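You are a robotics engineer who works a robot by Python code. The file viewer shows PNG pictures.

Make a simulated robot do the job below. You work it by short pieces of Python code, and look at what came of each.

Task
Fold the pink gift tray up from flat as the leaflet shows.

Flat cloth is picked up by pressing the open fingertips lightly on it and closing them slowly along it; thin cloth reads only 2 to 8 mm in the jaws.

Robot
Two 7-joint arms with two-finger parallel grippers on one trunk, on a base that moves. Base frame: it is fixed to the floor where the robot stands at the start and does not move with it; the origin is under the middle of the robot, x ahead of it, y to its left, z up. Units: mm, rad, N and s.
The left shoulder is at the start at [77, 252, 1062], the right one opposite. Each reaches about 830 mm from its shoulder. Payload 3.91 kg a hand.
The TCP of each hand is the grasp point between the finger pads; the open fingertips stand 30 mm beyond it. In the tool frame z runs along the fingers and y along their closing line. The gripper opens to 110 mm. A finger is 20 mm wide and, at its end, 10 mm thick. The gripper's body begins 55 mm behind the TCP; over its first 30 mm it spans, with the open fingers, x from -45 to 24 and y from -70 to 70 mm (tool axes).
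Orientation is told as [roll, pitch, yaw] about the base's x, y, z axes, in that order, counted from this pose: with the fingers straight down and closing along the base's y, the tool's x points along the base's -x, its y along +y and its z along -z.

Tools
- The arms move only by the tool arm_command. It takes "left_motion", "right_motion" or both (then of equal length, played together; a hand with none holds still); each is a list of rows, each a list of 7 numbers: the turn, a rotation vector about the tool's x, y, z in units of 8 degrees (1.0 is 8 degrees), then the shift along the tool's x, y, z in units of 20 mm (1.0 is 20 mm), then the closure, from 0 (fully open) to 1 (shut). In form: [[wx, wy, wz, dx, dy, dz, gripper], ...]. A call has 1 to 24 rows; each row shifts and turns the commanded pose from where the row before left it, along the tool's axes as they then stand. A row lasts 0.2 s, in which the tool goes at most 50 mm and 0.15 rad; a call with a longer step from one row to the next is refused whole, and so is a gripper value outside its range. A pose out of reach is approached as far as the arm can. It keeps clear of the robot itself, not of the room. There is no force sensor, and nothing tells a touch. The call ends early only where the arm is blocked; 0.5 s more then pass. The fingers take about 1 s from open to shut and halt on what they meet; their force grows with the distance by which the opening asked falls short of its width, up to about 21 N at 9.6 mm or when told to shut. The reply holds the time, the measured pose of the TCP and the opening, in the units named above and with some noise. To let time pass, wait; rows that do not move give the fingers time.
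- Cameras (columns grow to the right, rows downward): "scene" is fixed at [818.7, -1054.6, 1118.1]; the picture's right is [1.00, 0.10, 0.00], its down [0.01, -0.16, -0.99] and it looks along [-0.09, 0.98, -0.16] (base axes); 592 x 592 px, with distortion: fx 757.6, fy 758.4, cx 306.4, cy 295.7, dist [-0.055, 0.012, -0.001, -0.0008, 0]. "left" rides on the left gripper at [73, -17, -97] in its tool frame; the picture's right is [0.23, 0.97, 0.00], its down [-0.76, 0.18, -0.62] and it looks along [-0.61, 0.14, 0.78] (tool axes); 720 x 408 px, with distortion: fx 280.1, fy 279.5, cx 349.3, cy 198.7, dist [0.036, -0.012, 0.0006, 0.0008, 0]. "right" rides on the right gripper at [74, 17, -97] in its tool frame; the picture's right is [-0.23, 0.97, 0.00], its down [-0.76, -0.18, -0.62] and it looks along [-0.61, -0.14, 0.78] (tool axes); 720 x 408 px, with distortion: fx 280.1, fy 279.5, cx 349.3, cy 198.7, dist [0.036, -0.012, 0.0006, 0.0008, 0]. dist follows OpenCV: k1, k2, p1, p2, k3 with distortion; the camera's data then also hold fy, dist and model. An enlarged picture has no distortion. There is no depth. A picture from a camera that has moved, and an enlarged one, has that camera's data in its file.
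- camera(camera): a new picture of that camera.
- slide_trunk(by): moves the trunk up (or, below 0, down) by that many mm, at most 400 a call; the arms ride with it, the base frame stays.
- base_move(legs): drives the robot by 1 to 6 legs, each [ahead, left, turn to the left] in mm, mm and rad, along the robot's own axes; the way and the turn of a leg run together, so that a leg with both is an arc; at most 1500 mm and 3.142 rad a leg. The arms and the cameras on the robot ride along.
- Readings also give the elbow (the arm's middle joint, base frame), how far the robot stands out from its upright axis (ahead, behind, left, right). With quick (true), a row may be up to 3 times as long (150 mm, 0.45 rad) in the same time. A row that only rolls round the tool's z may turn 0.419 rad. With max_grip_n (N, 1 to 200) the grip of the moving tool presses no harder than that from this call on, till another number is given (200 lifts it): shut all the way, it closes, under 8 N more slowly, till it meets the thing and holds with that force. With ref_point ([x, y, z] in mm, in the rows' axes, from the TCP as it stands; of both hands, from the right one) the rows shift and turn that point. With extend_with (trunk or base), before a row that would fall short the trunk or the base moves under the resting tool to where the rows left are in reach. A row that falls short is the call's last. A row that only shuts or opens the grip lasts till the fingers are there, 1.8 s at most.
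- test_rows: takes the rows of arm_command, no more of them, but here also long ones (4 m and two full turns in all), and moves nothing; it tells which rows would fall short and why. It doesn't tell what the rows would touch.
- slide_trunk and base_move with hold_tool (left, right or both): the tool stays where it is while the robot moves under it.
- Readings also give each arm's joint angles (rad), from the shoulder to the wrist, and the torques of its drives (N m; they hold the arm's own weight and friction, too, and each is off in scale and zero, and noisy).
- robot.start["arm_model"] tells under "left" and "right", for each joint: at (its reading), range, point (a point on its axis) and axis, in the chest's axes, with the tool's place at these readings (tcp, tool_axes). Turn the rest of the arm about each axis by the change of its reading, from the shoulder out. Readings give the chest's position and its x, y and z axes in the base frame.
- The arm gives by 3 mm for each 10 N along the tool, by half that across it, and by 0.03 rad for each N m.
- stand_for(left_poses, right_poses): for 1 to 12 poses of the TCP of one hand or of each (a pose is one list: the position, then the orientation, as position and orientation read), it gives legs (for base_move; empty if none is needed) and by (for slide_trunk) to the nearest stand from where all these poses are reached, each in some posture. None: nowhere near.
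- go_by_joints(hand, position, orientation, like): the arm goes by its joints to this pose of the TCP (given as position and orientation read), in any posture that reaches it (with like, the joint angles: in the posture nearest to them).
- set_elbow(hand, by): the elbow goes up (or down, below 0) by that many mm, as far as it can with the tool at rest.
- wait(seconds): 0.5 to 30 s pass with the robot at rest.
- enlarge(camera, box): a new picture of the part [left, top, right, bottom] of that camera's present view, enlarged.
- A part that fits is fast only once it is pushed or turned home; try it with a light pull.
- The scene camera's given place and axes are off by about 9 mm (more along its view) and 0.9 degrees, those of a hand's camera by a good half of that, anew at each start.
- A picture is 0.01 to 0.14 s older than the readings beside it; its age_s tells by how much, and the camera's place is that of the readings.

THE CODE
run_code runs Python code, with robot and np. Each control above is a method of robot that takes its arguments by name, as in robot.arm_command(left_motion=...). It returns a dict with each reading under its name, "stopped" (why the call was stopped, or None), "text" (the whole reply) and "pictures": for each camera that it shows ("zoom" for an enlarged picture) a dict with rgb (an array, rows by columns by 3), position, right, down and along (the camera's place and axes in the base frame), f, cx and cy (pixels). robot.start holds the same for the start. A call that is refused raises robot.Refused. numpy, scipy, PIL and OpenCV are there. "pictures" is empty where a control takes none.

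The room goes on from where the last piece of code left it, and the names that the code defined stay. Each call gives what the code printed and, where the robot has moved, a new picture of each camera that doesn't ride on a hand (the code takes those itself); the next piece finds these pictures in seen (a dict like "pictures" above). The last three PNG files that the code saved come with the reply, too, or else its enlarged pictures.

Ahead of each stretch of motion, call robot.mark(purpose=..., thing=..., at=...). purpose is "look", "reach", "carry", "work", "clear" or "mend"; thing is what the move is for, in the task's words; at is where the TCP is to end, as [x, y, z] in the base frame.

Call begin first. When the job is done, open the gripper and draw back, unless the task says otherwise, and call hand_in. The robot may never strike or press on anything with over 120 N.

Request:
begin()

```text
The code runs in /workdir/runs/start0.
time_s: 0.0
left_position: [487.2, 173.6, 1030.1]
left_orientation: [-0.002, -0.001, 0.001]
left_grip_width: 109.9
left_joint angles: [2.217, 0.634, -1.196, 1.794, -1.4, 1.967, -1.934]
left_joint torques: [13.75, -1.48, 8.55, -1.1, -0.13, 0.3, -0.07]
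left_elbow: [359.9, 426.2, 1097.4]
right_position: [333.9, -147.1, 1079.0]
right_orientation: [-0.001, 0.0, 0.0]
right_grip_width: 110.1
right_joint angles: [2.295, 0.6, -0.99, 2.194, -1.028, 2.011, -1.384]
right_joint torques: [12.14, -0.24, 5.46, -2.88, -0.04, 0.38, 0.07]
right_elbow: [358.7, -418.4, 1124.7]
trunk travel left (down, up): [-325.0, 189.0]
robot x, y, heading: [-0.3, -0.4, -0.001]
stands out: [535.0, 311.0, 501.0, 495.0]
chest position: [58.7, -0.2, 1072.9]
chest axes: [[0.8457, 0.0, -0.5337], [0.0, 1.0, 0.0], [0.5337, 0.0, 0.8457]]
at 0 s; pictures: scene
```

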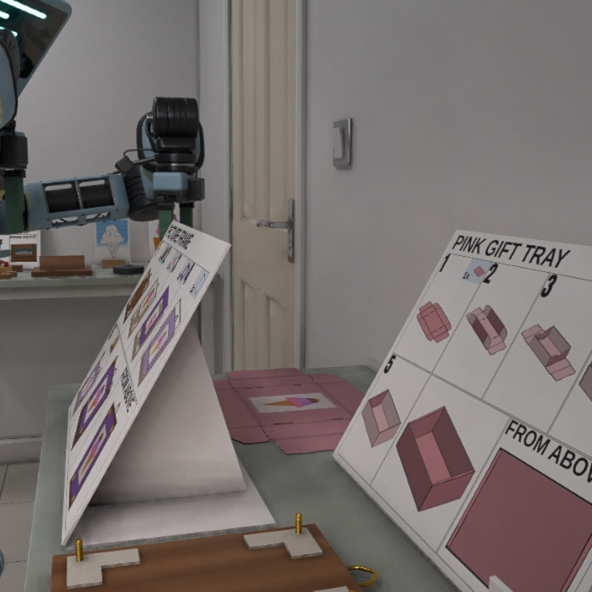

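```python
from PIL import Image
import json
def save(p,name):
    Image.fromarray(p['rgb'].astype(np.uint8)).save(name)
print(robot.start.keys())
print(robot.start['arm_model'])
L=robot.camera(camera='left'); R=robot.camera(camera='right')
save(L['pictures']['left'],'l.png'); save(R['pictures']['right'],'r.png')
z=robot.enlarge(camera='scene',box=[330,220,592,592]); save(z['pictures']['zoom'],'z.png')
print(L['text'])
print({k:v for k,v in L['pictures']['left'].items() if k!='rgb'})
```

```text
dict_keys(['stopped', 'text', 'time_s', 'left_position', 'left_orientation', 'left_grip_width', 'left_joint angles', 'left_joint torques', 'left_elbow', 'right_position', 'right_orientation', 'right_grip_width', 'right_joint angles', 'right_joint torques', 'right_elbow', 'trunk travel left (down, up)', 'robot x, y, heading', 'stands out', 'chest position', 'chest axes', 'pictures', 'arm_model'])
{'left': {'at': [2.21727, 0.63408, -1.1952, 1.79472, -1.39975, 1.96751, -1.93295], 'range': [[-1.15192, 2.96706], [-0.40143, 2.56563], [-2.56563, 2.56563], [0.03491, 2.51327], [-2.86234, 2.86234], [-2.00713, 2.00713], [-3.00197, 3.00197]], 'point': [[20.0, 182.0, 0.0], [20.0, 252.0, 0.0], [84.2, 311.2, 48.4], [240.6, 426.7, 180.2], [267.8, 354.3, 247.9], [282.6, 174.1, 352.6], [312.0, 174.1, 306.1]], 'axis': [[0.0, -1.0, 0.0], [-0.6023, 0.0, 0.7982], [-0.6431, -0.5925, -0.4852], [0.7338, -0.2955, -0.6117], [-0.0708, 0.8623, -0.5014], [0.7907, 0.355, 0.4988], [-0.5336, 0.0, 0.8458]], 'slides': [False, False, False, False, False, False, False], 'tcp': [384.0, 174.1, 191.9], 'tool_axes': [[-0.8458, -0.0007, -0.5336], [-0.0006, 1.0, -0.0003], [0.5336, 0.0, -0.8458]]}, 'right': {'at': [2.29476, 0.60074, -0.98925, 2.19353, -1.028, 2.00992, -1.38405], 'range': [[-1.15192, 2.96706], [-0.40143, 2.56563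], [-2.56563, 2.56563], [0.03491, 2.51327], [-2.86234, 2.86234], [-2.00713, 2.00713], [-3.00197, 3.00197]], 'point': [[20.0, -182.0, 0.0], [20.0, -252.0, 0.0], [81.7, -308.4, 54.6], [225.4, -419.4, 203.6], [204.0, -333.7, 256.1], [127.0, -147.8, 312.4], [156.4, -147.9, 265.9]], 'axis': [[0.0, -1.0, 0.0], [0.6623, 0.0, -0.7492], [0.6181, -0.5652, 0.5464], [-0.7861, -0.4531, 0.4204], [-0.3686, 0.8896, 0.2696], [-0.8309, -0.1852, -0.5247], [0.534, -0.0004, -0.8455]], 'slides': [False, False, False, False, False, False, False], 'tcp': [228.5, -147.9, 151.8], 'tool_axes': [[-0.8455, 0.0004, -0.534], [0.0006, 1.0, -0.0002], [0.534, -0.0004, -0.8455]]}}
taken
{'position': array([ 414.5,  158.5, 1125.9]), 'right': array([-0.2265,  0.974 , -0.001 ]), 'down': array([0.7606, 0.1774, 0.6245]), 'along': array([ 0.6084,  0.1407, -0.781 ]), 'f': 280.1, 'cx': 349.3, 'cy': 198.7, 'fy': 279.5, 'dist': array([ 0.036 , -0.012 ,  0.0006,  0.0008,  0.    ]), 'model': 'radial', 'age_s': 0.032}
at 0 s; pictures: l.png, r.png, z.png
```

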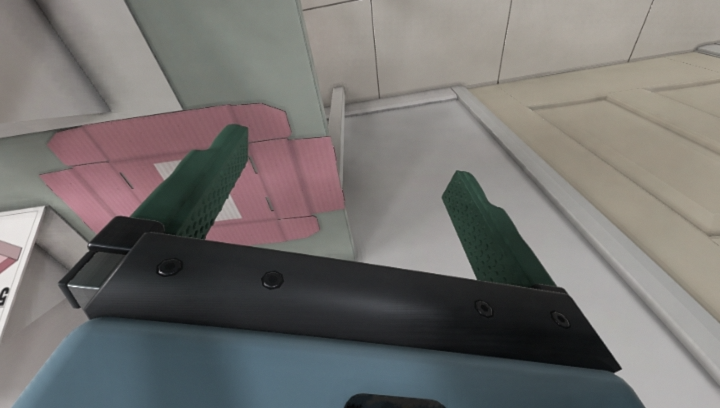

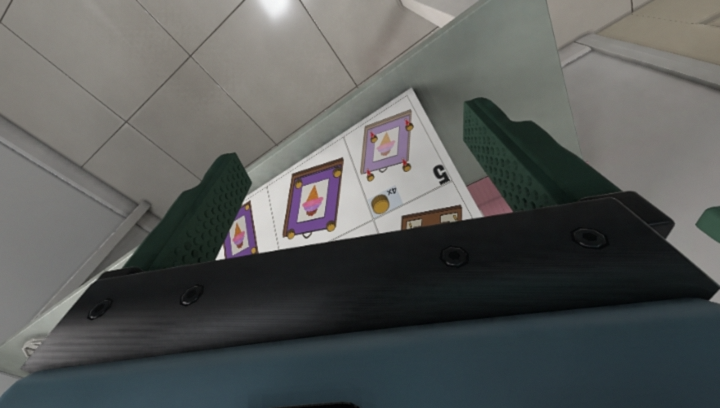

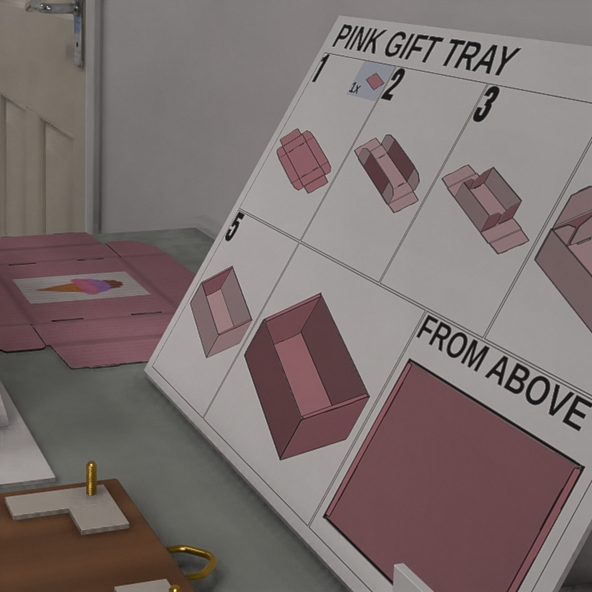

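```python
ims=[]
for b in [[400,280,470,350],[455,290,525,360],[515,315,585,385],[522,350,592,420],[345,380,415,450],[385,400,485,520]]:
    z=robot.enlarge(camera='scene',box=b); ims.append(Image.fromarray(z['pictures']['zoom']['rgb'].astype(np.uint8)))
    print(ims[-1].size)
W=Image.new('RGB',(592*3,592*2))
for i,im in enumerate(ims): W.paste(im,((i%3)*592,(i//3)*592))
W.save('steps.png')
z=robot.enlarge(camera='scene',box=[205,330,375,500]); save(z['pictures']['zoom'],'z.png')
z=robot.enlarge(camera='left',box=[20,70,380,290]); save(z['pictures']['zoom'],'zl.png')
print({k:v for k,v in robot.start['pictures']['scene'].items() if k!='rgb'})
```

```text
(592, 592)
(592, 592)
(592, 592)
(592, 592)
(592, 592)
(592, 592)
{'position': array([  818.7, -1054.6,  1118.1]), 'right': array([0.9955, 0.0951, 0.    ]), 'down': array([ 0.0149, -0.1555, -0.9877]), 'along': array([-0.0939,  0.9832, -0.1562]), 'f': 757.6, 'cx': 306.4, 'cy': 295.7, 'fy': 758.4, 'dist': array([-0.055 ,  0.012 , -0.001 , -0.0008,  0.    ]), 'model': 'radial', 'age_s': 0.083}
at 0 s; pictures: steps.png, z.png, zl.png
```

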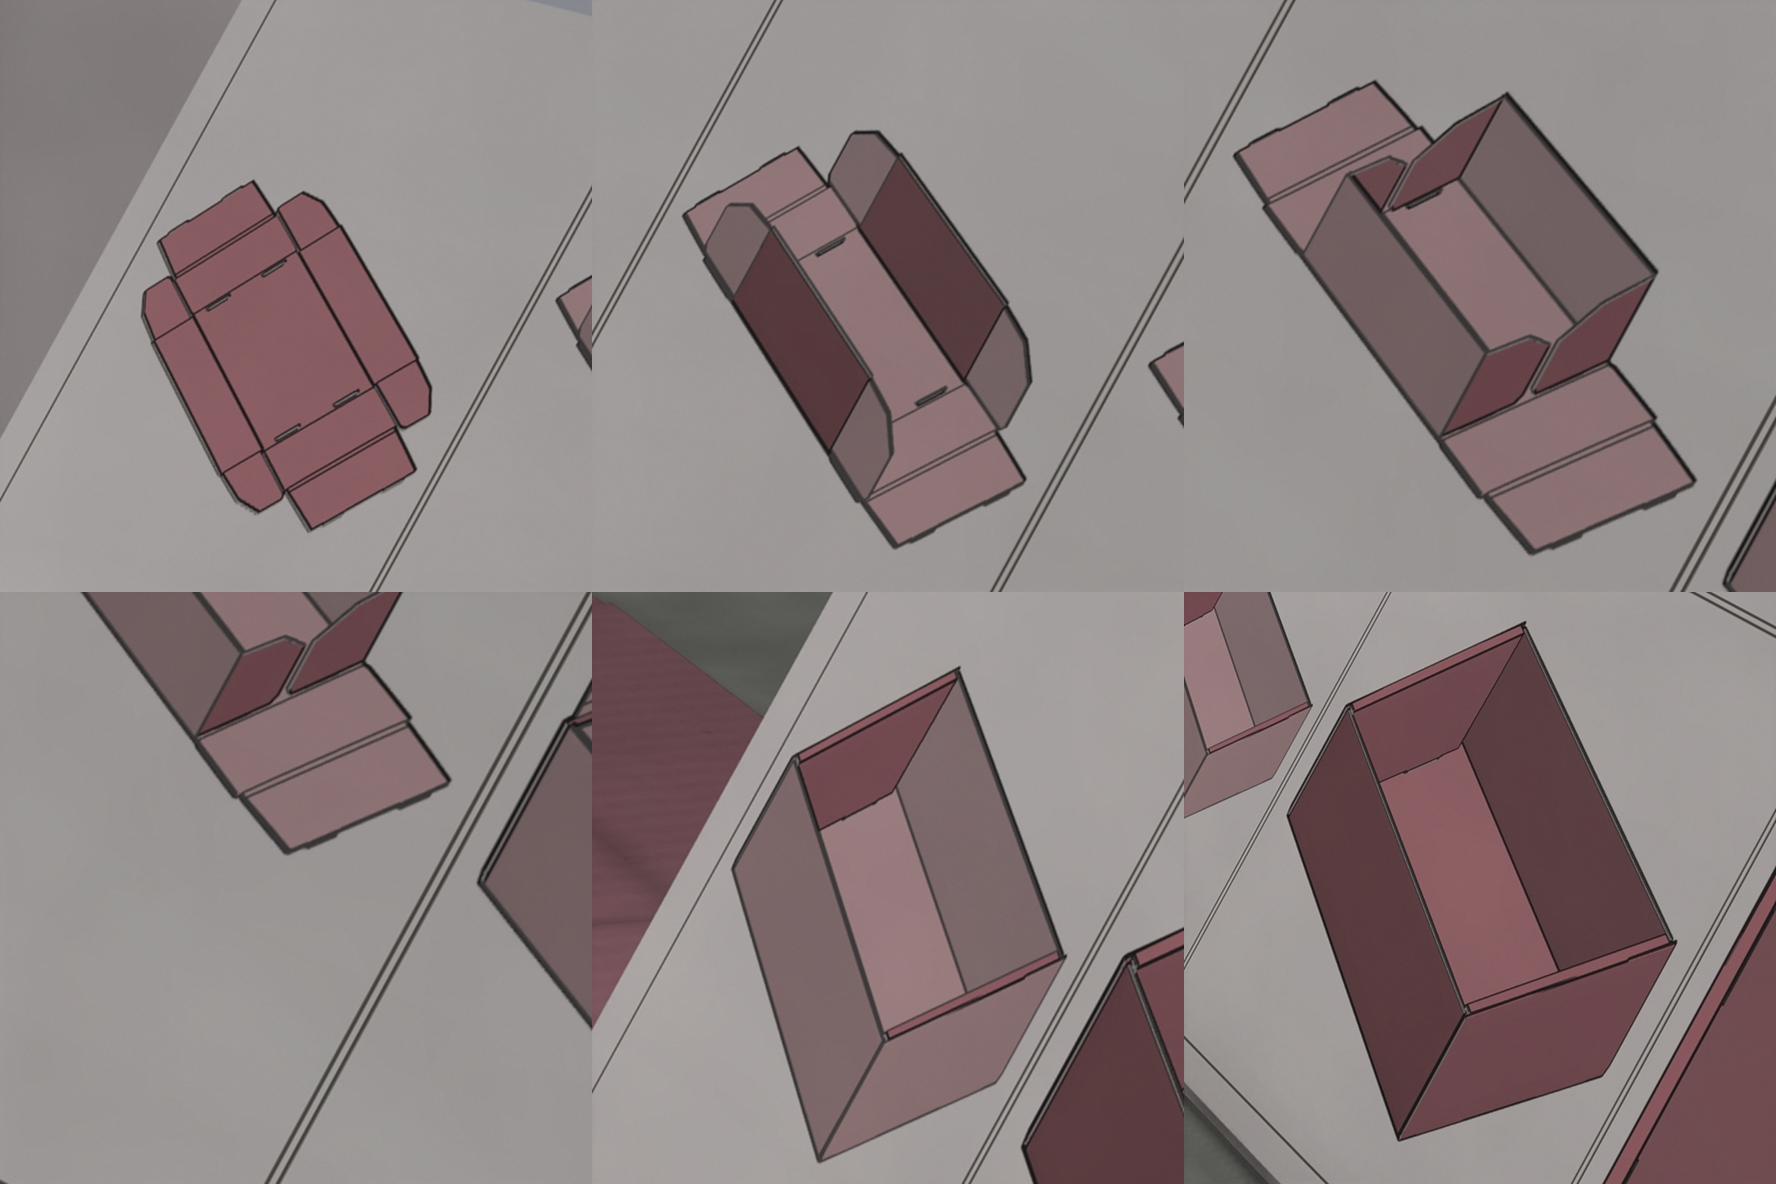

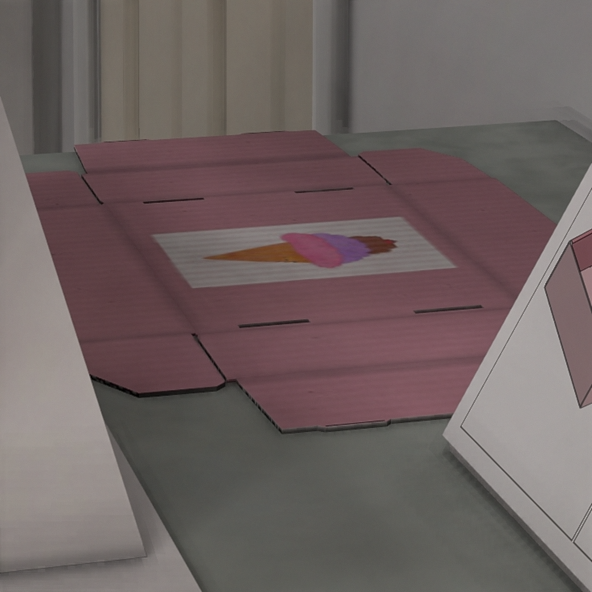

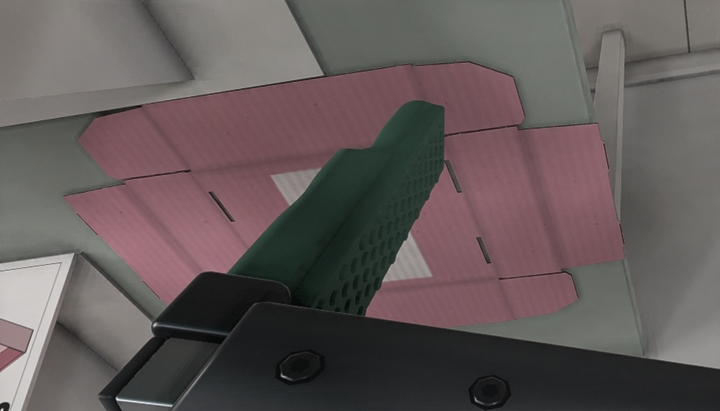

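```python
import cv2
from scipy.spatial.transform import Rotation as Rot
def K(p): return np.array([[p['f'],0,p['cx']],[0,p.get('fy',p['f']),p['cy']],[0,0,1.]])
def D(p): return np.array(p['dist'],float) if p.get('dist') is not None else np.zeros(5)
def Rc(p): return np.array([p['right'],p['down'],p['along']],float)
def ray(p,uv):
    x=cv2.undistortPoints(np.array([[uv]],float),K(p),D(p))[0,0]
    d=Rc(p).T@np.array([x[0],x[1],1.]); return np.array(p['position'],float),d/np.linalg.norm(d)
def onz(p,uv,z):
    o,d=ray(p,uv); return o+d*(z-o[2])/d[2]
def proj(p,P):
    P=np.atleast_2d(np.array(P,float)); Q=(P-p['position'])@Rc(p).T
    uv,_=cv2.projectPoints(Q.reshape(-1,1,3),np.zeros(3),np.zeros(3),K(p),D(p)); return uv.reshape(-1,2)
def tri(rs):
    A=np.zeros((3,3));b=np.zeros(3)
    for o,d in rs:
        M=np.eye(3)-np.outer(d,d);A+=M;b+=M@o
    X=np.linalg.solve(A,b)
    return X,[np.linalg.norm(np.cross(X-o,d)) for o,d in rs]
def topview(p,z,x0,x1,y0,y1,s=2):
    # image: up=+x, left=+y
    xs=np.arange(x1,x0,-1/s); ys=np.arange(y1,y0,-1/s)
    X,Y=np.meshgrid(xs,ys,indexing='ij')
    P=np.stack([X,Y,np.full_like(X,z)],-1).reshape(-1,3)
    uv=proj(p,P).reshape(X.shape+(2,)).astype(np.float32)
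    return cv2.remap(p['rgb'].astype(np.uint8),uv[...,0],uv[...,1],cv2.INTER_LINEAR)
zs=robot.enlarge(camera='scene',box=[205,330,375,500])['pictures']['zoom']
zl=robot.enlarge(camera='left',box=[20,70,380,290])['pictures']['zoom']
print({k:v for k,v in zl.items() if k!='rgb'})
pairs={'slot near-left a':((239,326),(210,192)),'slot near-left b':((309,321),(234,221)),
'far slot1 a':((143,202),(447,160)),'far slot1 b':((203,199),(461,192)),'far slot2 a':((295,192),(479,238)),'far slot2 b':((354,189),(490,263)),
'near flap corner':((281,431),(65,197)),'far flap corner':((75,146),(598,124)),'far flap corner2':((317,130),(624,260)),'label':((192,288),(271,175)),'label2':((401,217),(432,277))}
for k,(a,b) in pairs.items():
    X,e=tri([ray(zs,a),ray(zl,b)]); print(k,X.round(1),np.round(e,1))
```

```text
{'position': array([ 414.5,  158.5, 1125.9]), 'right': array([-0.2265,  0.974 , -0.001 ]), 'down': array([0.7606, 0.1774, 0.6245]), 'along': array([ 0.6084,  0.1407, -0.781 ]), 'f': 525.9, 'cx': 633.1, 'cy': 240.4, 'age_s': 0.032}
slot near-left a [689.3 -99.4 797.3] [6.3 6.3]
slot near-left b [714.6 -88.6 796.7] [6.2 6.2]
far slot1 a [622.6  70.4 796. ] [6.5 6.5]
far slot1 b [648.   80.9 795.5] [6.7 6.7]
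far slot2 a [687.9  96.2 796.3] [7.1 7.1]
far slot2 b [713.5 106.3 795.6] [6.8 6.8]
near flap corner [ 718.8 -206.3  796.9] [6.5 6.5]
far flap corner [571.7 169.6 794.3] [6.5 6.5]
far flap corner2 [684.9 212.9 795.6] [7. 7.]
label [663.9 -53.2 796.7] [6.3 6.3]
label2 [738.7  60.2 796.7] [7.1 7.1]
at 0 s; pictures: 013_zoom.png, 014_zoom.png
```

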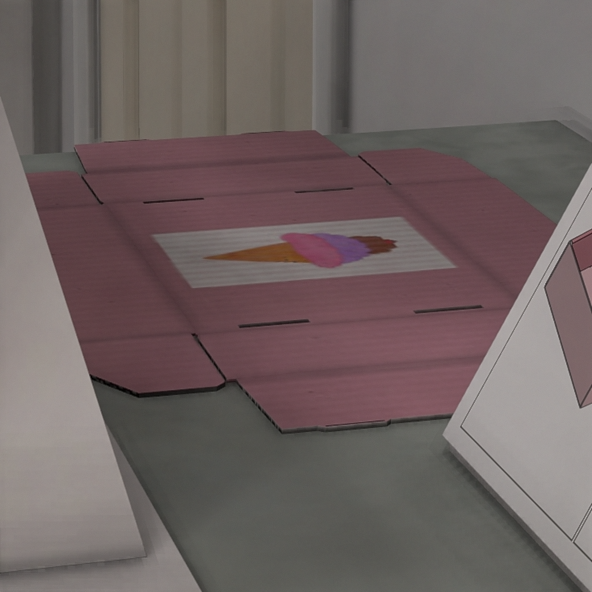

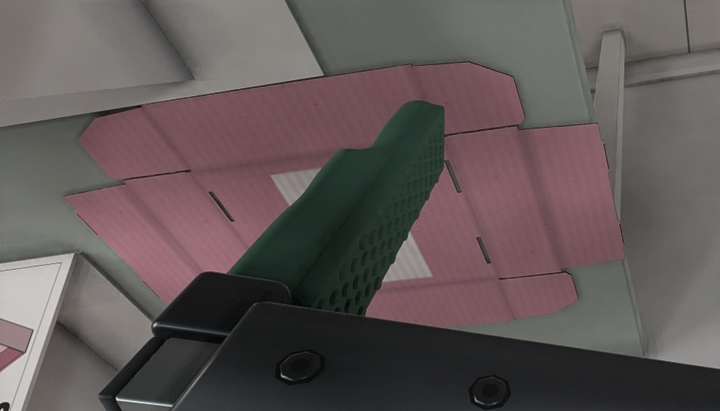

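```python
S=robot.camera(camera='scene')['pictures']['scene']
Lp=L['pictures']['left']; Rp=R['pictures']['right']
from PIL import ImageDraw
def grid(img,x0,x1,y0,y1,s,step=100):
    im=Image.fromarray(img); d=ImageDraw.Draw(im)
    for x in range(int(np.ceil(x0/step))*step,int(x1)+1,step):
        d.line([(0,(x1-x)*s),(im.size[0],(x1-x)*s)],fill=(255,255,0),width=1); d.text((2,(x1-x)*s+1),f'x{x}',fill=(255,255,0))
    for y in range(int(np.ceil(y0/step))*step,int(y1)+1,step):
        d.line([((y1-y)*s,0),((y1-y)*s,im.size[1])],fill=(0,255,255),width=1); d.text(((y1-y)*s+2,2),f'y{y}',fill=(0,255,255))
    return im
b=(250,1150,-650,350)
for n,p in (('l',Lp),('s',S),('r',Rp)):
    grid(topview(p,796,*b,s=1),*b,1).save(n+'_top.png')
```

```text
at 0 s; pictures: l_top.png, s_top.png, r_top.png
```

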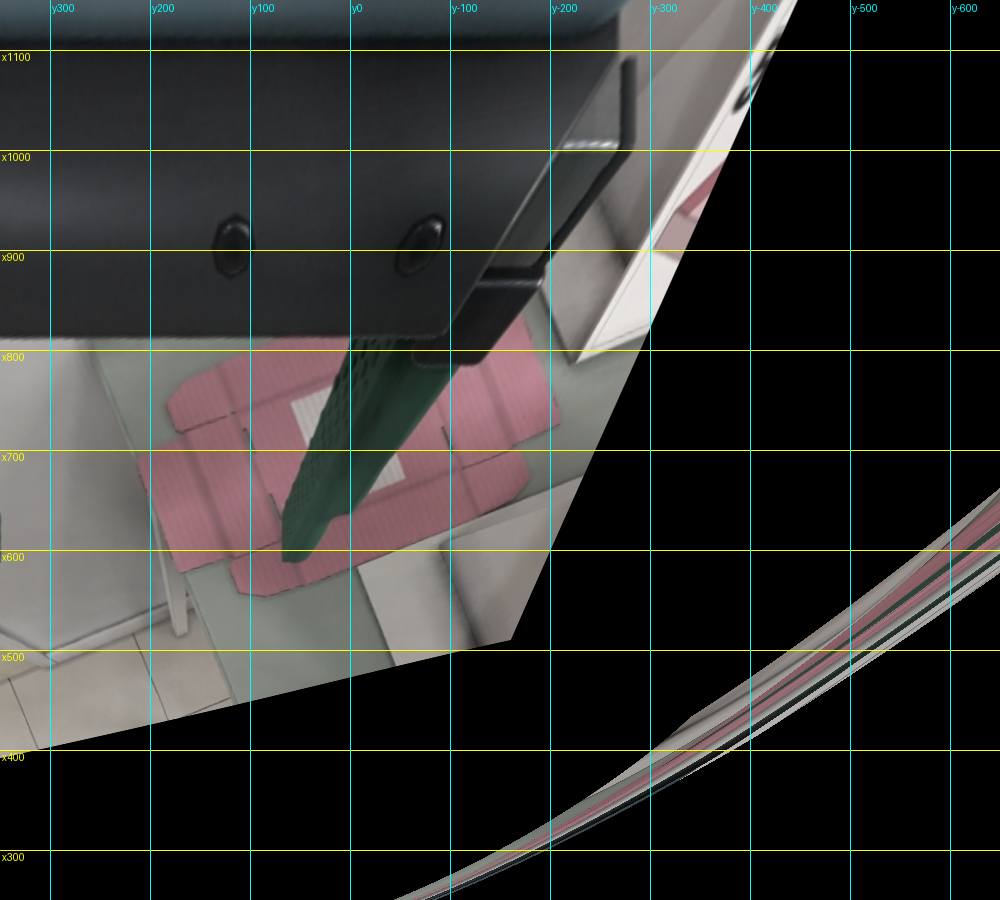

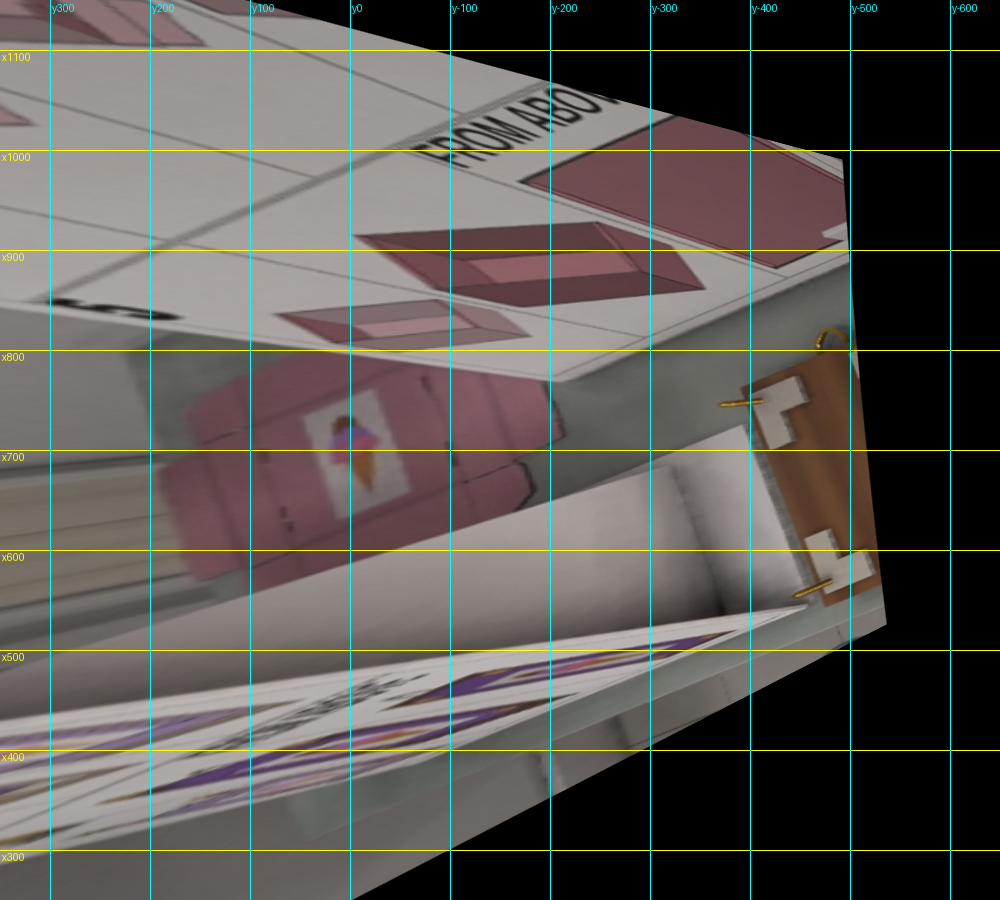

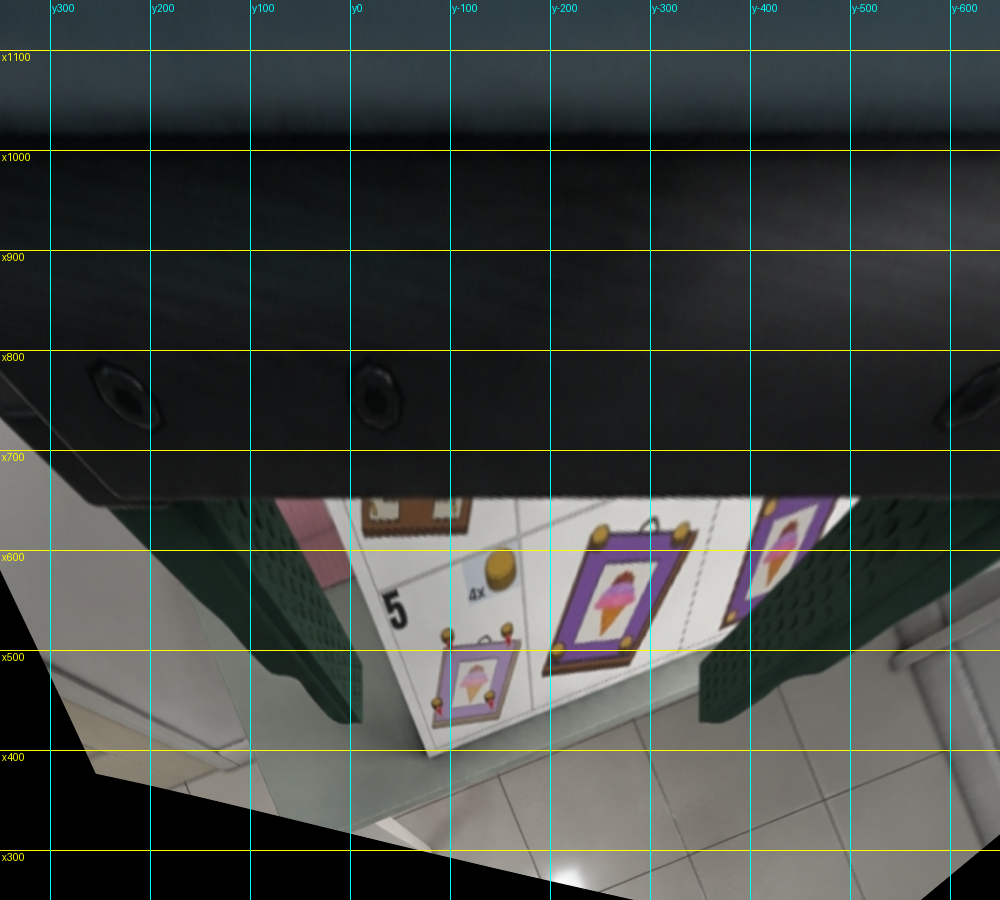

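```python
th=np.radians(21.5); U=np.array([np.cos(th),np.sin(th),0]); V=np.array([-np.sin(th),np.cos(th),0]); C0=np.array([705,2,0.])
def tuv(P): d=np.array(P)-C0; return np.array([d@U,d@V,P[2]]).round(1)
for uv in [(350,100),(450,86),(600,62),(715,45),(338,87)]:
    print('floor L',uv,tuv(onz(Lp,uv,0)))
for uv in [(585,32),(700,66),(150,200),(0,112),(405,0)]:
    print('floor R',uv,tuv(onz(Rp,uv,0)))
ims=[]
z1=robot.enlarge(camera='scene',box=[520,300,592,480])['pictures']['zoom']; save(z1,'a.png')
z2=robot.enlarge(camera='scene',box=[205,405,305,505])['pictures']['zoom']; save(z2,'b.png')
z3=robot.enlarge(camera='left',box=[30,80,230,200])['pictures']['zoom']; save(z3,'c.png')
```

```text
floor L (350, 100) [176.5 196.2   0. ]
floor L (450, 86) [181.2 585.7   0. ]
floor L (600, 62) [ 178.9 1112.5    0. ]
floor L (715, 45) [ 178.6 1487.     0. ]
floor L (338, 87) [120.  157.3   0. ]
floor R (585, 32) [159.1 631.9   0. ]
floor R (700, 66) [533.7 972.4   0. ]
floor R (150, 200) [ -284.8 -1374.4     0. ]
floor R (0, 112) [ -915.6 -1444.3     0. ]
floor R (405, 0) [-293.8  151.     0. ]
at 0 s; pictures: a.png, b.png, c.png
```

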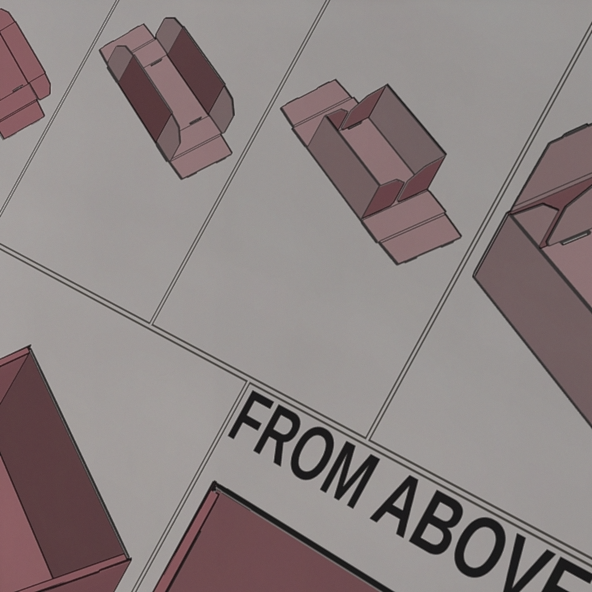

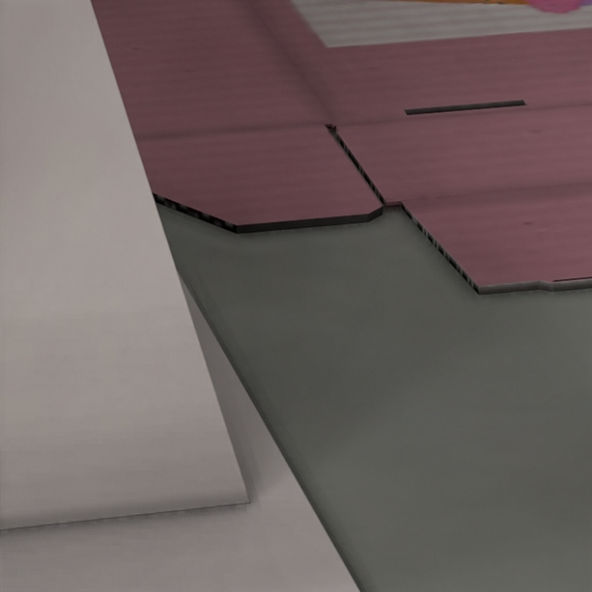

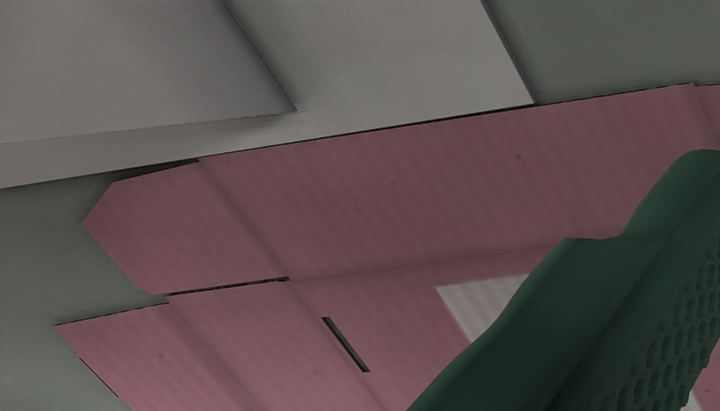

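```python
def onplane(p,uv,n,P0):
    o,d=ray(p,uv); return o+d*((np.array(P0)-o)@n)/(d@n)
def W(u,v,z): return C0+u*U+v*V+np.array([0,0,z])
print('frame leaflet BL (right cam)',tuv(onz(Rp,(413,88),796)))
print('frame leaflet BL/BR (scene)',tuv(onz(S,(67,407),796)),tuv(onz(S,(63,543),796)))
print('TL',tuv(onplane(S,(173,222),V,W(0,37,0))),'TR',tuv(onplane(S,(230,245),V,W(0,-366,0))))
print('tray leaflet BL',tuv(onz(S,(333,458),796)),'TL',tuv(onplane(S,(457,231),V,W(0,-238,0))))
print('handle',tuv(onplane(S,(262,224),U,W(140,0,0))),tuv(onplane(S,(290,224),U,W(180,0,0))),'switch',tuv(onplane(S,(343,143),U,W(185,0,0))))
AM=robot.start['arm_model']
def rotm(a,t): return Rot.from_rotvec(np.array(a)/np.linalg.norm(a)*t).as_matrix()
def fk(hand,q,chest=None):
    m=AM[hand]; Rm=np.eye(3); t=np.zeros(3); pts=[]; axs=[]
    for i in range(7):
        p=np.array(m['point'][i]); a=np.array(m['axis'][i])
        pts.append(Rm@p+t); axs.append(Rm@a)
        Ri=rotm(a,q[i]-m['at'][i]); t=t+Rm@(p-Ri@p); Rm=Rm@Ri
    tcp=Rm@np.array(m['tcp'])+t; T=Rm@np.array(m['tool_axes']).T
    if chest is not None:
        cp,cR=chest; return cp+cR@tcp,cR@T,np.array([cp+cR@p for p in pts]),np.array([cR@a for a in axs])
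    return tcp,T,np.array(pts),np.array(axs)
def chest_of(r): return np.array(r['chest position']),np.array(r['chest axes']).T
R0=np.diag([-1.,1,-1])
def o2R(o): return Rot.from_euler('xyz',o).as_matrix()@R0
def R2o(Rm): return Rot.from_matrix(Rm@R0.T).as_euler('xyz')
st=robot.start
for h in ('left','right'):
    p,T,pts,ax=fk(h,st[h+'_joint angles'],chest_of(st)); print(p.round(1),T.round(2),pts.round(0))
print(robot.test_rows(left_motion=[[0,0,0,0,0,5,0]]))
print(robot.stand_for(left_poses=[list(W(0,30,830))+[0,0,-0.8]]))
z=robot.enlarge(camera='scene',box=[0,60,240,300]); save(z['pictures']['zoom'],'a.png')
```

```text
frame leaflet BL (right cam) [-317.7   40.9  796. ]
frame leaflet BL/BR (scene) [-323.    56.9  796. ] [-317.1 -363.8  796. ]
TL [-168.5   37.  1055.1] TR [-162.1 -366.  1057.9]
tray leaflet BL [ -21.2 -231.3  796. ] TL [ 124.8 -238.  1055.9]
handle [140.  845.8 998.2] [ 180.   720.9 1005. ] switch [ 185.   348.2 1179.2]
[ 486.1  173.9 1029.9] [[-1. -0. -0.]
 [-0.  1.  0.]
 [ 0.  0. -1.]] [[  76.  182. 1062.]
 [  76.  252. 1062.]
 [ 156.  311. 1069.]
 [ 358.  426. 1097.]
 [ 418.  354. 1139.]
 [ 486.  174. 1220.]
 [ 486.  174. 1165.]]
[ 332.8 -148.1 1079.1] [[-1. -0.  0.]
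 [-0.  1. -0.]
 [-0. -0. -1.]] [[  76. -182. 1062.]
 [  76. -252. 1062.]
 [ 157. -309. 1075.]
 [ 358. -419. 1125.]
 [ 368. -334. 1181.]
 [ 333. -148. 1269.]
 [ 333. -148. 1214.]]
{'stopped': None, 'text': 'every row is in reach', 'every row is in reach': '', 'pictures': {}}
{'stopped': None, 'text': 'legs: [[0.0, 0.0, -0.524]]\nby: -100.0', 'legs': [[0.0, 0.0, -0.524]], 'by': -100.0, 'pictures': {}}
at 0 s; pictures: scene, a.png
```

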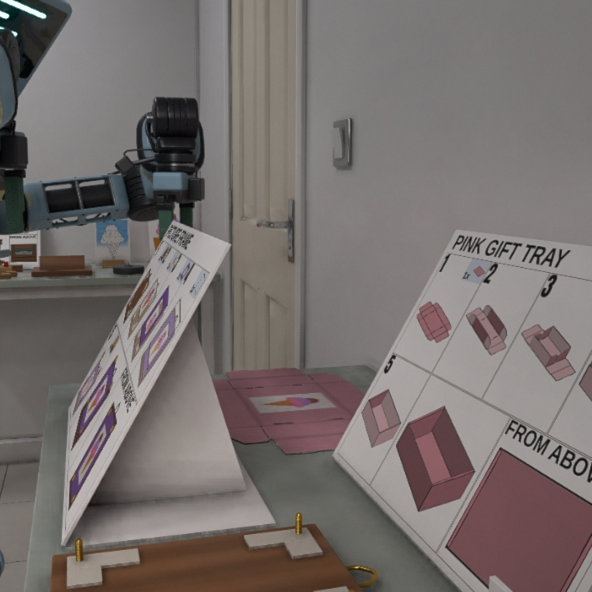

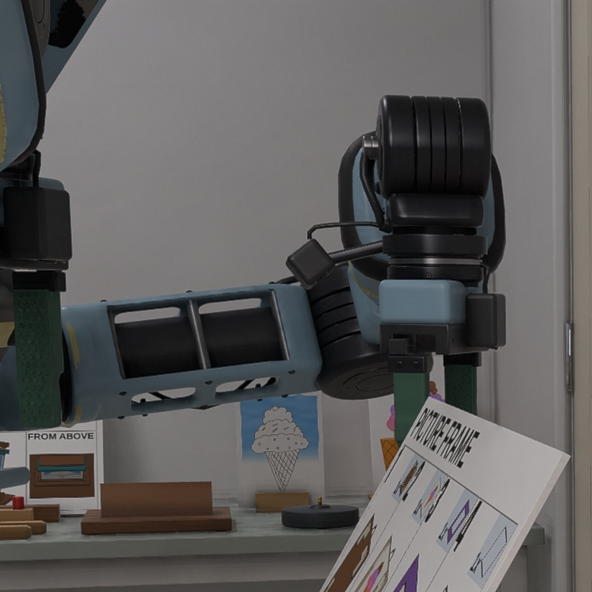

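```python
def show(r):
    for k in ('stopped','time_s','left_position','left_orientation','left_grip_width','right_position','right_orientation','right_grip_width','left_joint angles','right_joint angles','trunk travel left (down, up)','robot x, y, heading','stands out','chest position','chest axes'):
        if k in r: print(k,r[k])
    print('uv L',tuv(r['left_position']),'elbow',tuv(r['left_elbow']),' R',tuv(r['right_position']),'elbow',tuv(r['right_elbow']))
robot.mark(purpose='reach',thing='pink gift tray',at=[float(x) for x in W(-127,242,1130)])
r=robot.slide_trunk(by=100); show(r)
```

```text
stopped None
time_s 1.9
left_position [487.2, 173.7, 1128.6]
left_orientation [-0.001, 0.002, 0.0]
left_grip_width 109.9
right_position [334.3, -148.0, 1177.8]
right_orientation [-0.002, 0.003, 0.0]
right_grip_width 110.1
left_joint angles [2.012, 0.59, -1.14, 1.714, -1.477, 2.009, -1.99]
right_joint angles [2.14, 0.609, -1.028, 2.143, -1.082, 2.011, -1.459]
trunk travel left (down, up) [-425.0, 89.0]
robot x, y, heading [-0.3, -0.4, -0.001]
stands out [538.0, 280.0, 491.0, 497.0]
chest position [38.8, -1.4, 1171.3]
chest axes [[0.9143, 0.0, -0.405], [0.0, 1.0, 0.0], [0.405, 0.0, 0.9143]]
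uv L [-139.7  239.6 1128.6] elbow [-183.8  517.1 1186.6]  R [-399.9   -3.7 1177.8] elbow [-494.1 -259.3 1226.7]
at 2 s; pictures: scene
```

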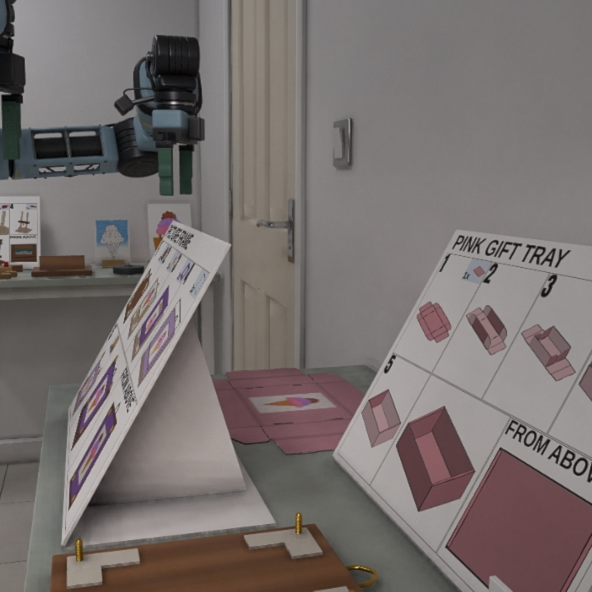

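```python
PICS=[]
def pic(cam,tag='',box=None):
    r=robot.camera(camera=cam) if box is None else robot.enlarge(camera=cam,box=box)
    p=r['pictures'][cam if box is None else 'zoom']; p['cam']=cam; p['tag']=tag; p['box']=box
    PICS.append(p); return p
PICS+= [dict(Lp,cam='left',tag='start',box=None)]
p1=pic('left','up100')
r=robot.base_move(legs=[[-58,345.5,-0.585]]); show(r)
pl=pic('left','stand'); pr=pic('right','stand'); save(pl,'l.png'); save(pr,'r.png')
```

```text
stopped None
time_s 5.7
left_position [544.2, 221.5, 1129.1]
left_orientation [-0.001, 0.002, -0.569]
left_grip_width 109.9
right_position [241.5, 33.2, 1179.8]
right_orientation [-0.002, 0.001, -0.57]
right_grip_width 110.1
left_joint angles [2.016, 0.59, -1.138, 1.716, -1.475, 2.011, -1.99]
right_joint angles [2.143, 0.607, -1.026, 2.142, -1.08, 2.011, -1.459]
trunk travel left (down, up) [-427.0, 88.0]
robot x, y, heading [41.0, 339.5, -0.575]
stands out [537.0, 280.0, 491.0, 496.0]
chest position [72.4, 318.1, 1173.9]
chest axes [[0.7697, -0.4938, -0.4047], [0.5399, 0.8418, -0.0003], [0.3408, -0.2183, 0.9144]]
uv L [ -69.2  263.2 1129.1] elbow [  43.1  518.2 1187.6]  R [-419.8  198.9 1179.8] elbow [-637.5   37.  1224.1]
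at 6 s; pictures: scene, l.png, r.png
```

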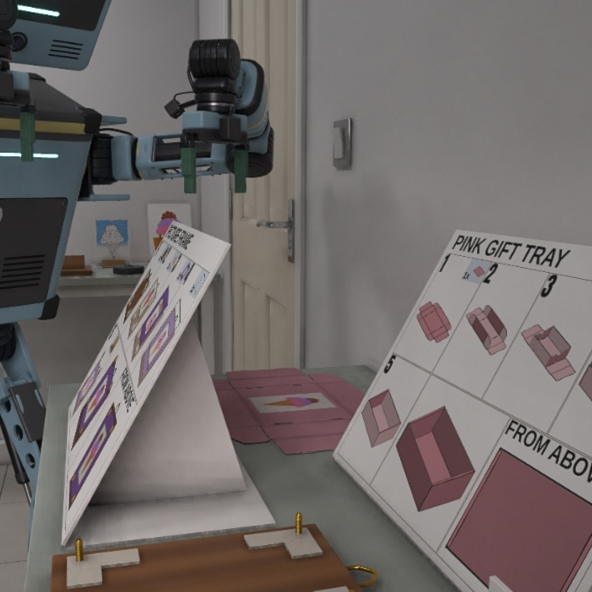

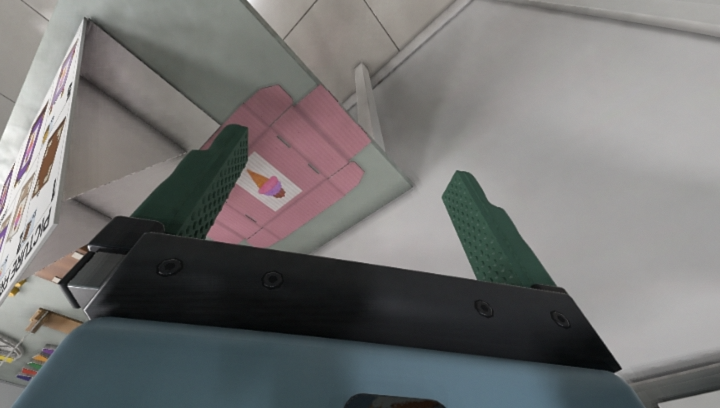

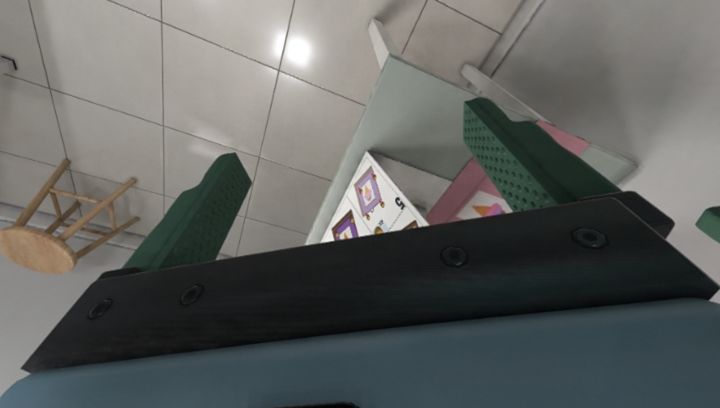

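```python
TB=np.array([U,V,[0,0,1.]]).T   # table axes in base
def Wp(p): return C0+TB@np.array(p,float)
def Tp(P): return TB.T@(np.array(P,float)-C0)
def Rh(yaw,ldir=0,lean=0):
    """tool rotation (base frame). yaw: direction of -x tool in table frame (deg); wrist leans toward ldir by lean"""
    Rm=Rot.from_euler('z',yaw,degrees=True).as_matrix()@R0
    a=np.radians(ldir); ax=np.array([-np.sin(a),np.cos(a),0])
    return TB@Rot.from_rotvec(ax*np.radians(lean)).as_matrix()@Rm
LAST={'r':r}
CMD={}
def sync(r,hands=('left','right')):
    for h in hands: CMD[h]=[np.array(r[h+'_position'],float),o2R(r[h+'_orientation']),CMD[h][2] if h in CMD else 0.0]
sync(r)
def tipof(P,Rm): return Tp(P+30*Rm[:,2])
def tipm(h,r=None):
    r=r or LAST['r']; return tipof(np.array(r[h+'_position']),o2R(r[h+'_orientation']))
def tipc(h): return tipof(CMD[h][0],CMD[h][1])
def plan(h,wps):
    """wps: list of (tip(uvz), R or None, grip or None, step mm/row [,nrows])"""
    P,Rm,g=CMD[h]; tip=P+30*Rm[:,2]; out=[]
    for w in wps:
        t1=Wp(w[0]) if w[0] is not None else tip; R1=w[1] if w[1] is not None else Rm; g1=w[2] if w[2] is not None else g
        rv=Rot.from_matrix(Rm.T@R1).as_rotvec()
        n=max(1,int(np.ceil(np.linalg.norm(t1-tip)/w[3]-1e-6)),int(np.ceil(np.linalg.norm(rv)/0.13)))
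        if len(w)>4: n=max(n,w[4])
        for i in range(1,n+1):
            s=i/n; Ri=Rm@Rot.from_rotvec(rv*s).as_matrix(); ti=tip+(t1-tip)*s
            out.append([ti-30*Ri[:,2],Ri,g+(g1-g)*s])
        tip,Rm,g=t1,R1,g1
    return out
def rows_of(start,poses):
    rows=[];P,Rm,g=start
    for P1,R1,g1 in poses:
        rows.append([float(x) for x in np.r_[Rot.from_matrix(Rm.T@R1).as_rotvec()/np.radians(8),Rm.T@(P1-P)/20,np.clip(g1,0,1)]]); P,Rm=P1,R1
    return rows
def G(w): return 1-w/110.
def status(r):
    for h in ('left','right'):
        e=Rot.from_matrix(CMD[h][1].T@o2R(r[h+'_orientation'])).as_rotvec()
        print(h,'tip',tipm(h,r).round(1),'m-c',(tipm(h,r)-tipc(h)).round(1),'rot',np.degrees(e).round(1),'w',r[h+'_grip_width'],'elbow',tuv(r[h+'_elbow']).round(0),'q',np.round(r[h+'_joint angles'],2))
def go(left=None,right=None,test=False,quiet=False,**kw):
    ps={h:plan(h,w) for h,w in (('left',left),('right',right)) if w}
    n=max(len(p) for p in ps.values())
    for h in ps: ps[h]+= [ps[h][-1]]*(n-len(ps[h]))
    if test:
        idx=list(range(n)) if n<=24 else sorted(set(np.linspace(0,n-1,24).round().astype(int)))
        print(n,'rows:',robot.test_rows(**{h+'_motion':rows_of(CMD[h],[ps[h][i] for i in idx]) for h in ps})['text']); return
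    for i in range(0,n,24):
        r=robot.arm_command(**{h+'_motion':rows_of(CMD[h],ps[h][i:i+24]) for h in ps},**kw)
        LAST['r']=r
        for h in ps: CMD[h]=list(ps[h][min(n,i+24)-1])
        if r['stopped']:
            print('STOPPED',r['stopped'],r['text']); break
    if not quiet: status(r)
    return r
def mark(purpose,thing,tip,Rm=None):
    P=Wp(tip)-(30*Rm[:,2] if Rm is not None else np.array([0,0,-30.]))
    robot.mark(purpose=purpose,thing=thing,at=[round(float(x),1) for x in P])
def tv(p,z,u0,u1,v0,v1,s=2,step=50):
    us=u1-(np.arange(int((u1-u0)*s))+.5)/s; vs=v1-(np.arange(int((v1-v0)*s))+.5)/s
    A,B=np.meshgrid(us,vs,indexing='ij')
    P=C0+np.stack([A,B,np.full_like(A,z)],-1).reshape(-1,3)@TB.T
    Q=(P-p['position'])@Rc(p).T
    uv=proj(p,P); uv[(Q[:,2]<1)|(np.hypot(Q[:,0],Q[:,1])>2*Q[:,2])]=-10
    uv=uv.reshape(A.shape+(2,)).astype(np.float32)
    img=cv2.remap(p['rgb'].astype(np.uint8),uv[...,0],uv[...,1],cv2.INTER_LINEAR)
    return grid(img,u0,u1,v0,v1,s,step) if step else Image.fromarray(img)
za=pic('left','stand',[190,70,430,260]); save(za,'a.png')
zb=pic('right','stand',[300,10,660,260]); save(zb,'b.png')
tv(za,796,-200,200,-200,250).save('c.png')
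RL1=Rh(-90,90,25)
go(left=[((0,70,930),RL1,0,40)],test=True)
go(left=[((0,70,930),RL1,0,40),((0,45,797),None,1,20)],test=True)
```

```text
7 rows: every row is in reach
14 rows: left hand would fall short: row 11, 12, 13, 14 (row 11: joint 7 at its end (1 is at the shoulder); short by 3.0 mm and 0.0 rad; another posture of the arm reaches the last pose; with extend_with the robot looks for a place from which the rows are in reach)
at 6 s; pictures: scene, a.png, b.png, c.png
```

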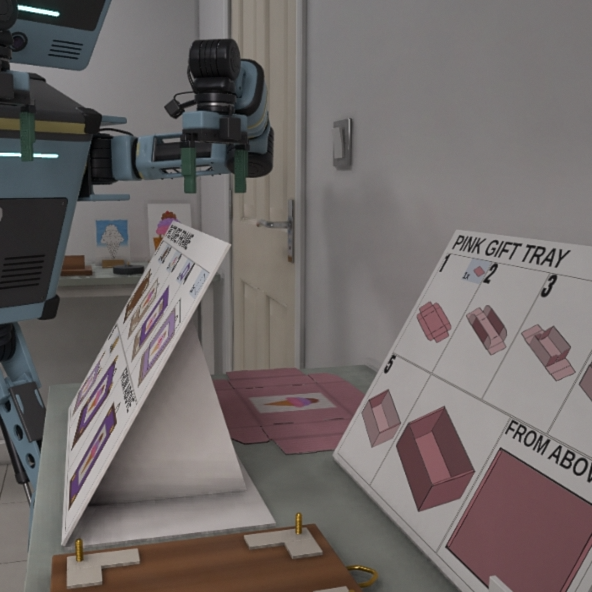

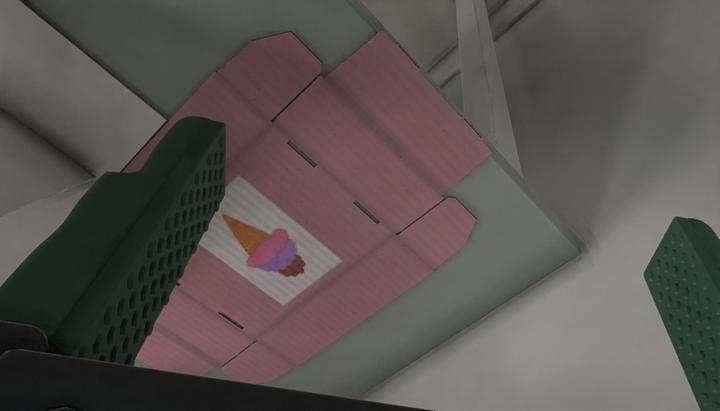

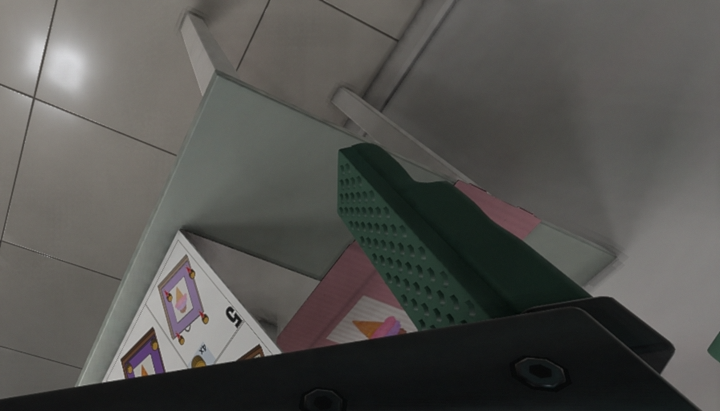

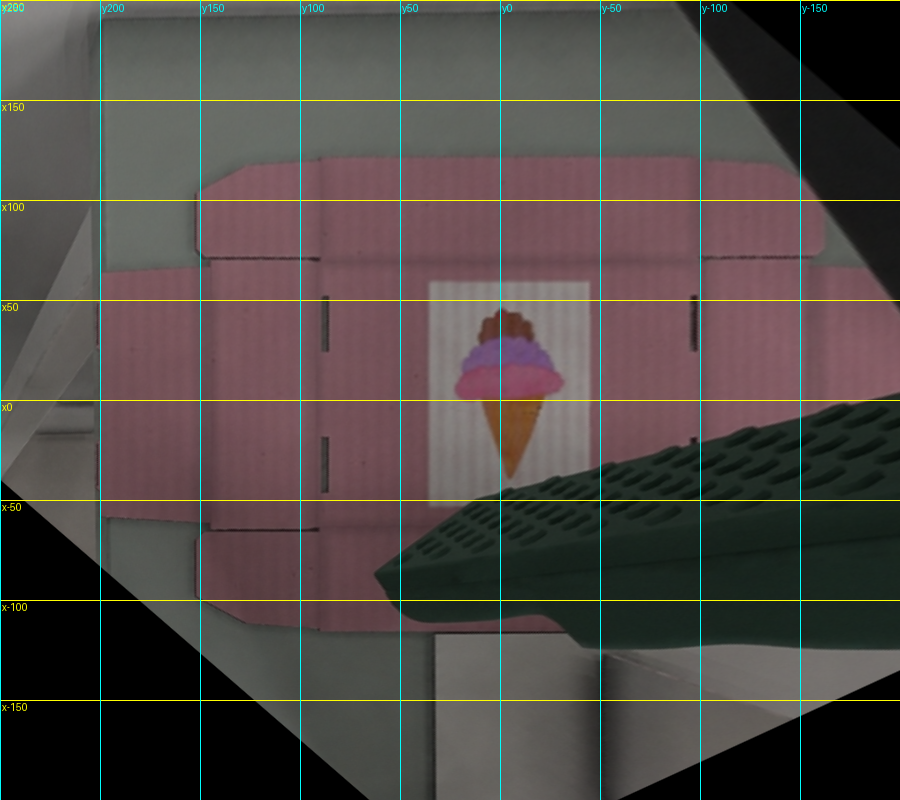

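```python
RL1=Rh(100,100,32)
RR1=Rh(-60,135,35)
wl=[((35,30,900),RL1,0,40)]
wr=[((-395,215,1140),RR1,0,40,12)]
go(left=wl+[((38,15,795),None,1,20)],right=wr,test=True)
print(Rot.from_matrix(CMD['left'][1].T@RL1).as_rotvec())
```

```text
27 rows: right hand would fall short: row 7, 8, 9, 10, 11, 12, 13, 14, 15, 16, 17, 18, 19, 20, 21, 22, 23, 24 (row 7: the arm would meet the robot's body; short by 4.0 mm and 0.052 rad; no clear posture reaches the last pose from here; it does with the base -71.0 mm ahead and 71.0 to the left; it does with the tool turned by [-0.332, 0.297, -0.297] rad about the base axes; with extend_with the robot looks for a place from which the rows are in reach)
[ 0.74697877  0.1693345  -2.59634988]
at 6 s; pictures: scene
```

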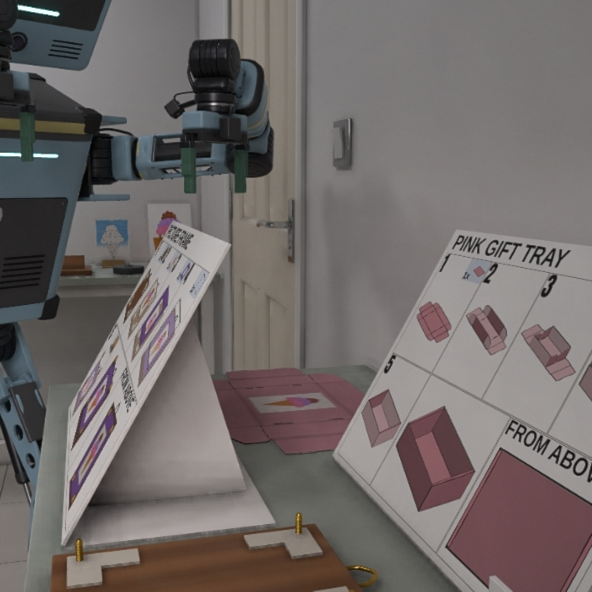

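```python
MOUNT={}
for h,p in (('left',pl),('right',pr)):
    P,Rm,_=CMD[h]; MOUNT[h]=(Rm.T@(p['position']-P),Rc(p)@Rm); print(h,MOUNT[h][0].round(1),MOUNT[h][1].round(3))
def synth(h,tip,Rm):
    P=Wp(tip)-30*Rm[:,2]; A=MOUNT[h][1]@Rm.T
    return dict(position=P+Rm@MOUNT[h][0],right=A[0],down=A[1],along=A[2],f=280.1,fy=279.5,cx=349.3,cy=198.7,dist=pl['dist'])
for tip,Rm in [((-270,190,1110),Rh(-60,150,35)),((-250,190,1100),Rh(-65,150,42))]:
    c=synth('right',tip,Rm); print(Tp(c['position']).round(0),proj(c,[Wp((120,-640,1040)),Wp((50,-640,920)),Wp((120,-540,1040)),Wp((50,-540,920)),Wp((-165,-100,1057))]).round(0).tolist())
    go(left=wl,right=[(tip,Rm,0,40,12)],test=True)
```

```text
left [ 73.9 -16.3 -96.9] [[ 0.228  0.974 -0.002]
 [-0.761  0.177 -0.624]
 [-0.607  0.144  0.781]]
right [ 71.9  18.5 -95. ] [[-0.227  0.974 -0.001]
 [-0.763 -0.178 -0.622]
 [-0.606 -0.141  0.783]]
[-344.  293. 1182.] [[352.0, 278.0], [323.0, 253.0], [363.0, 269.0], [331.0, 242.0], [327.0, 242.0]]
21 rows: every row is in reach
[-325.  299. 1161.] [[354.0, 260.0], [322.0, 239.0], [364.0, 250.0], [329.0, 228.0], [322.0, 238.0]]
21 rows: every row is in reach
at 6 s; pictures: scene
```

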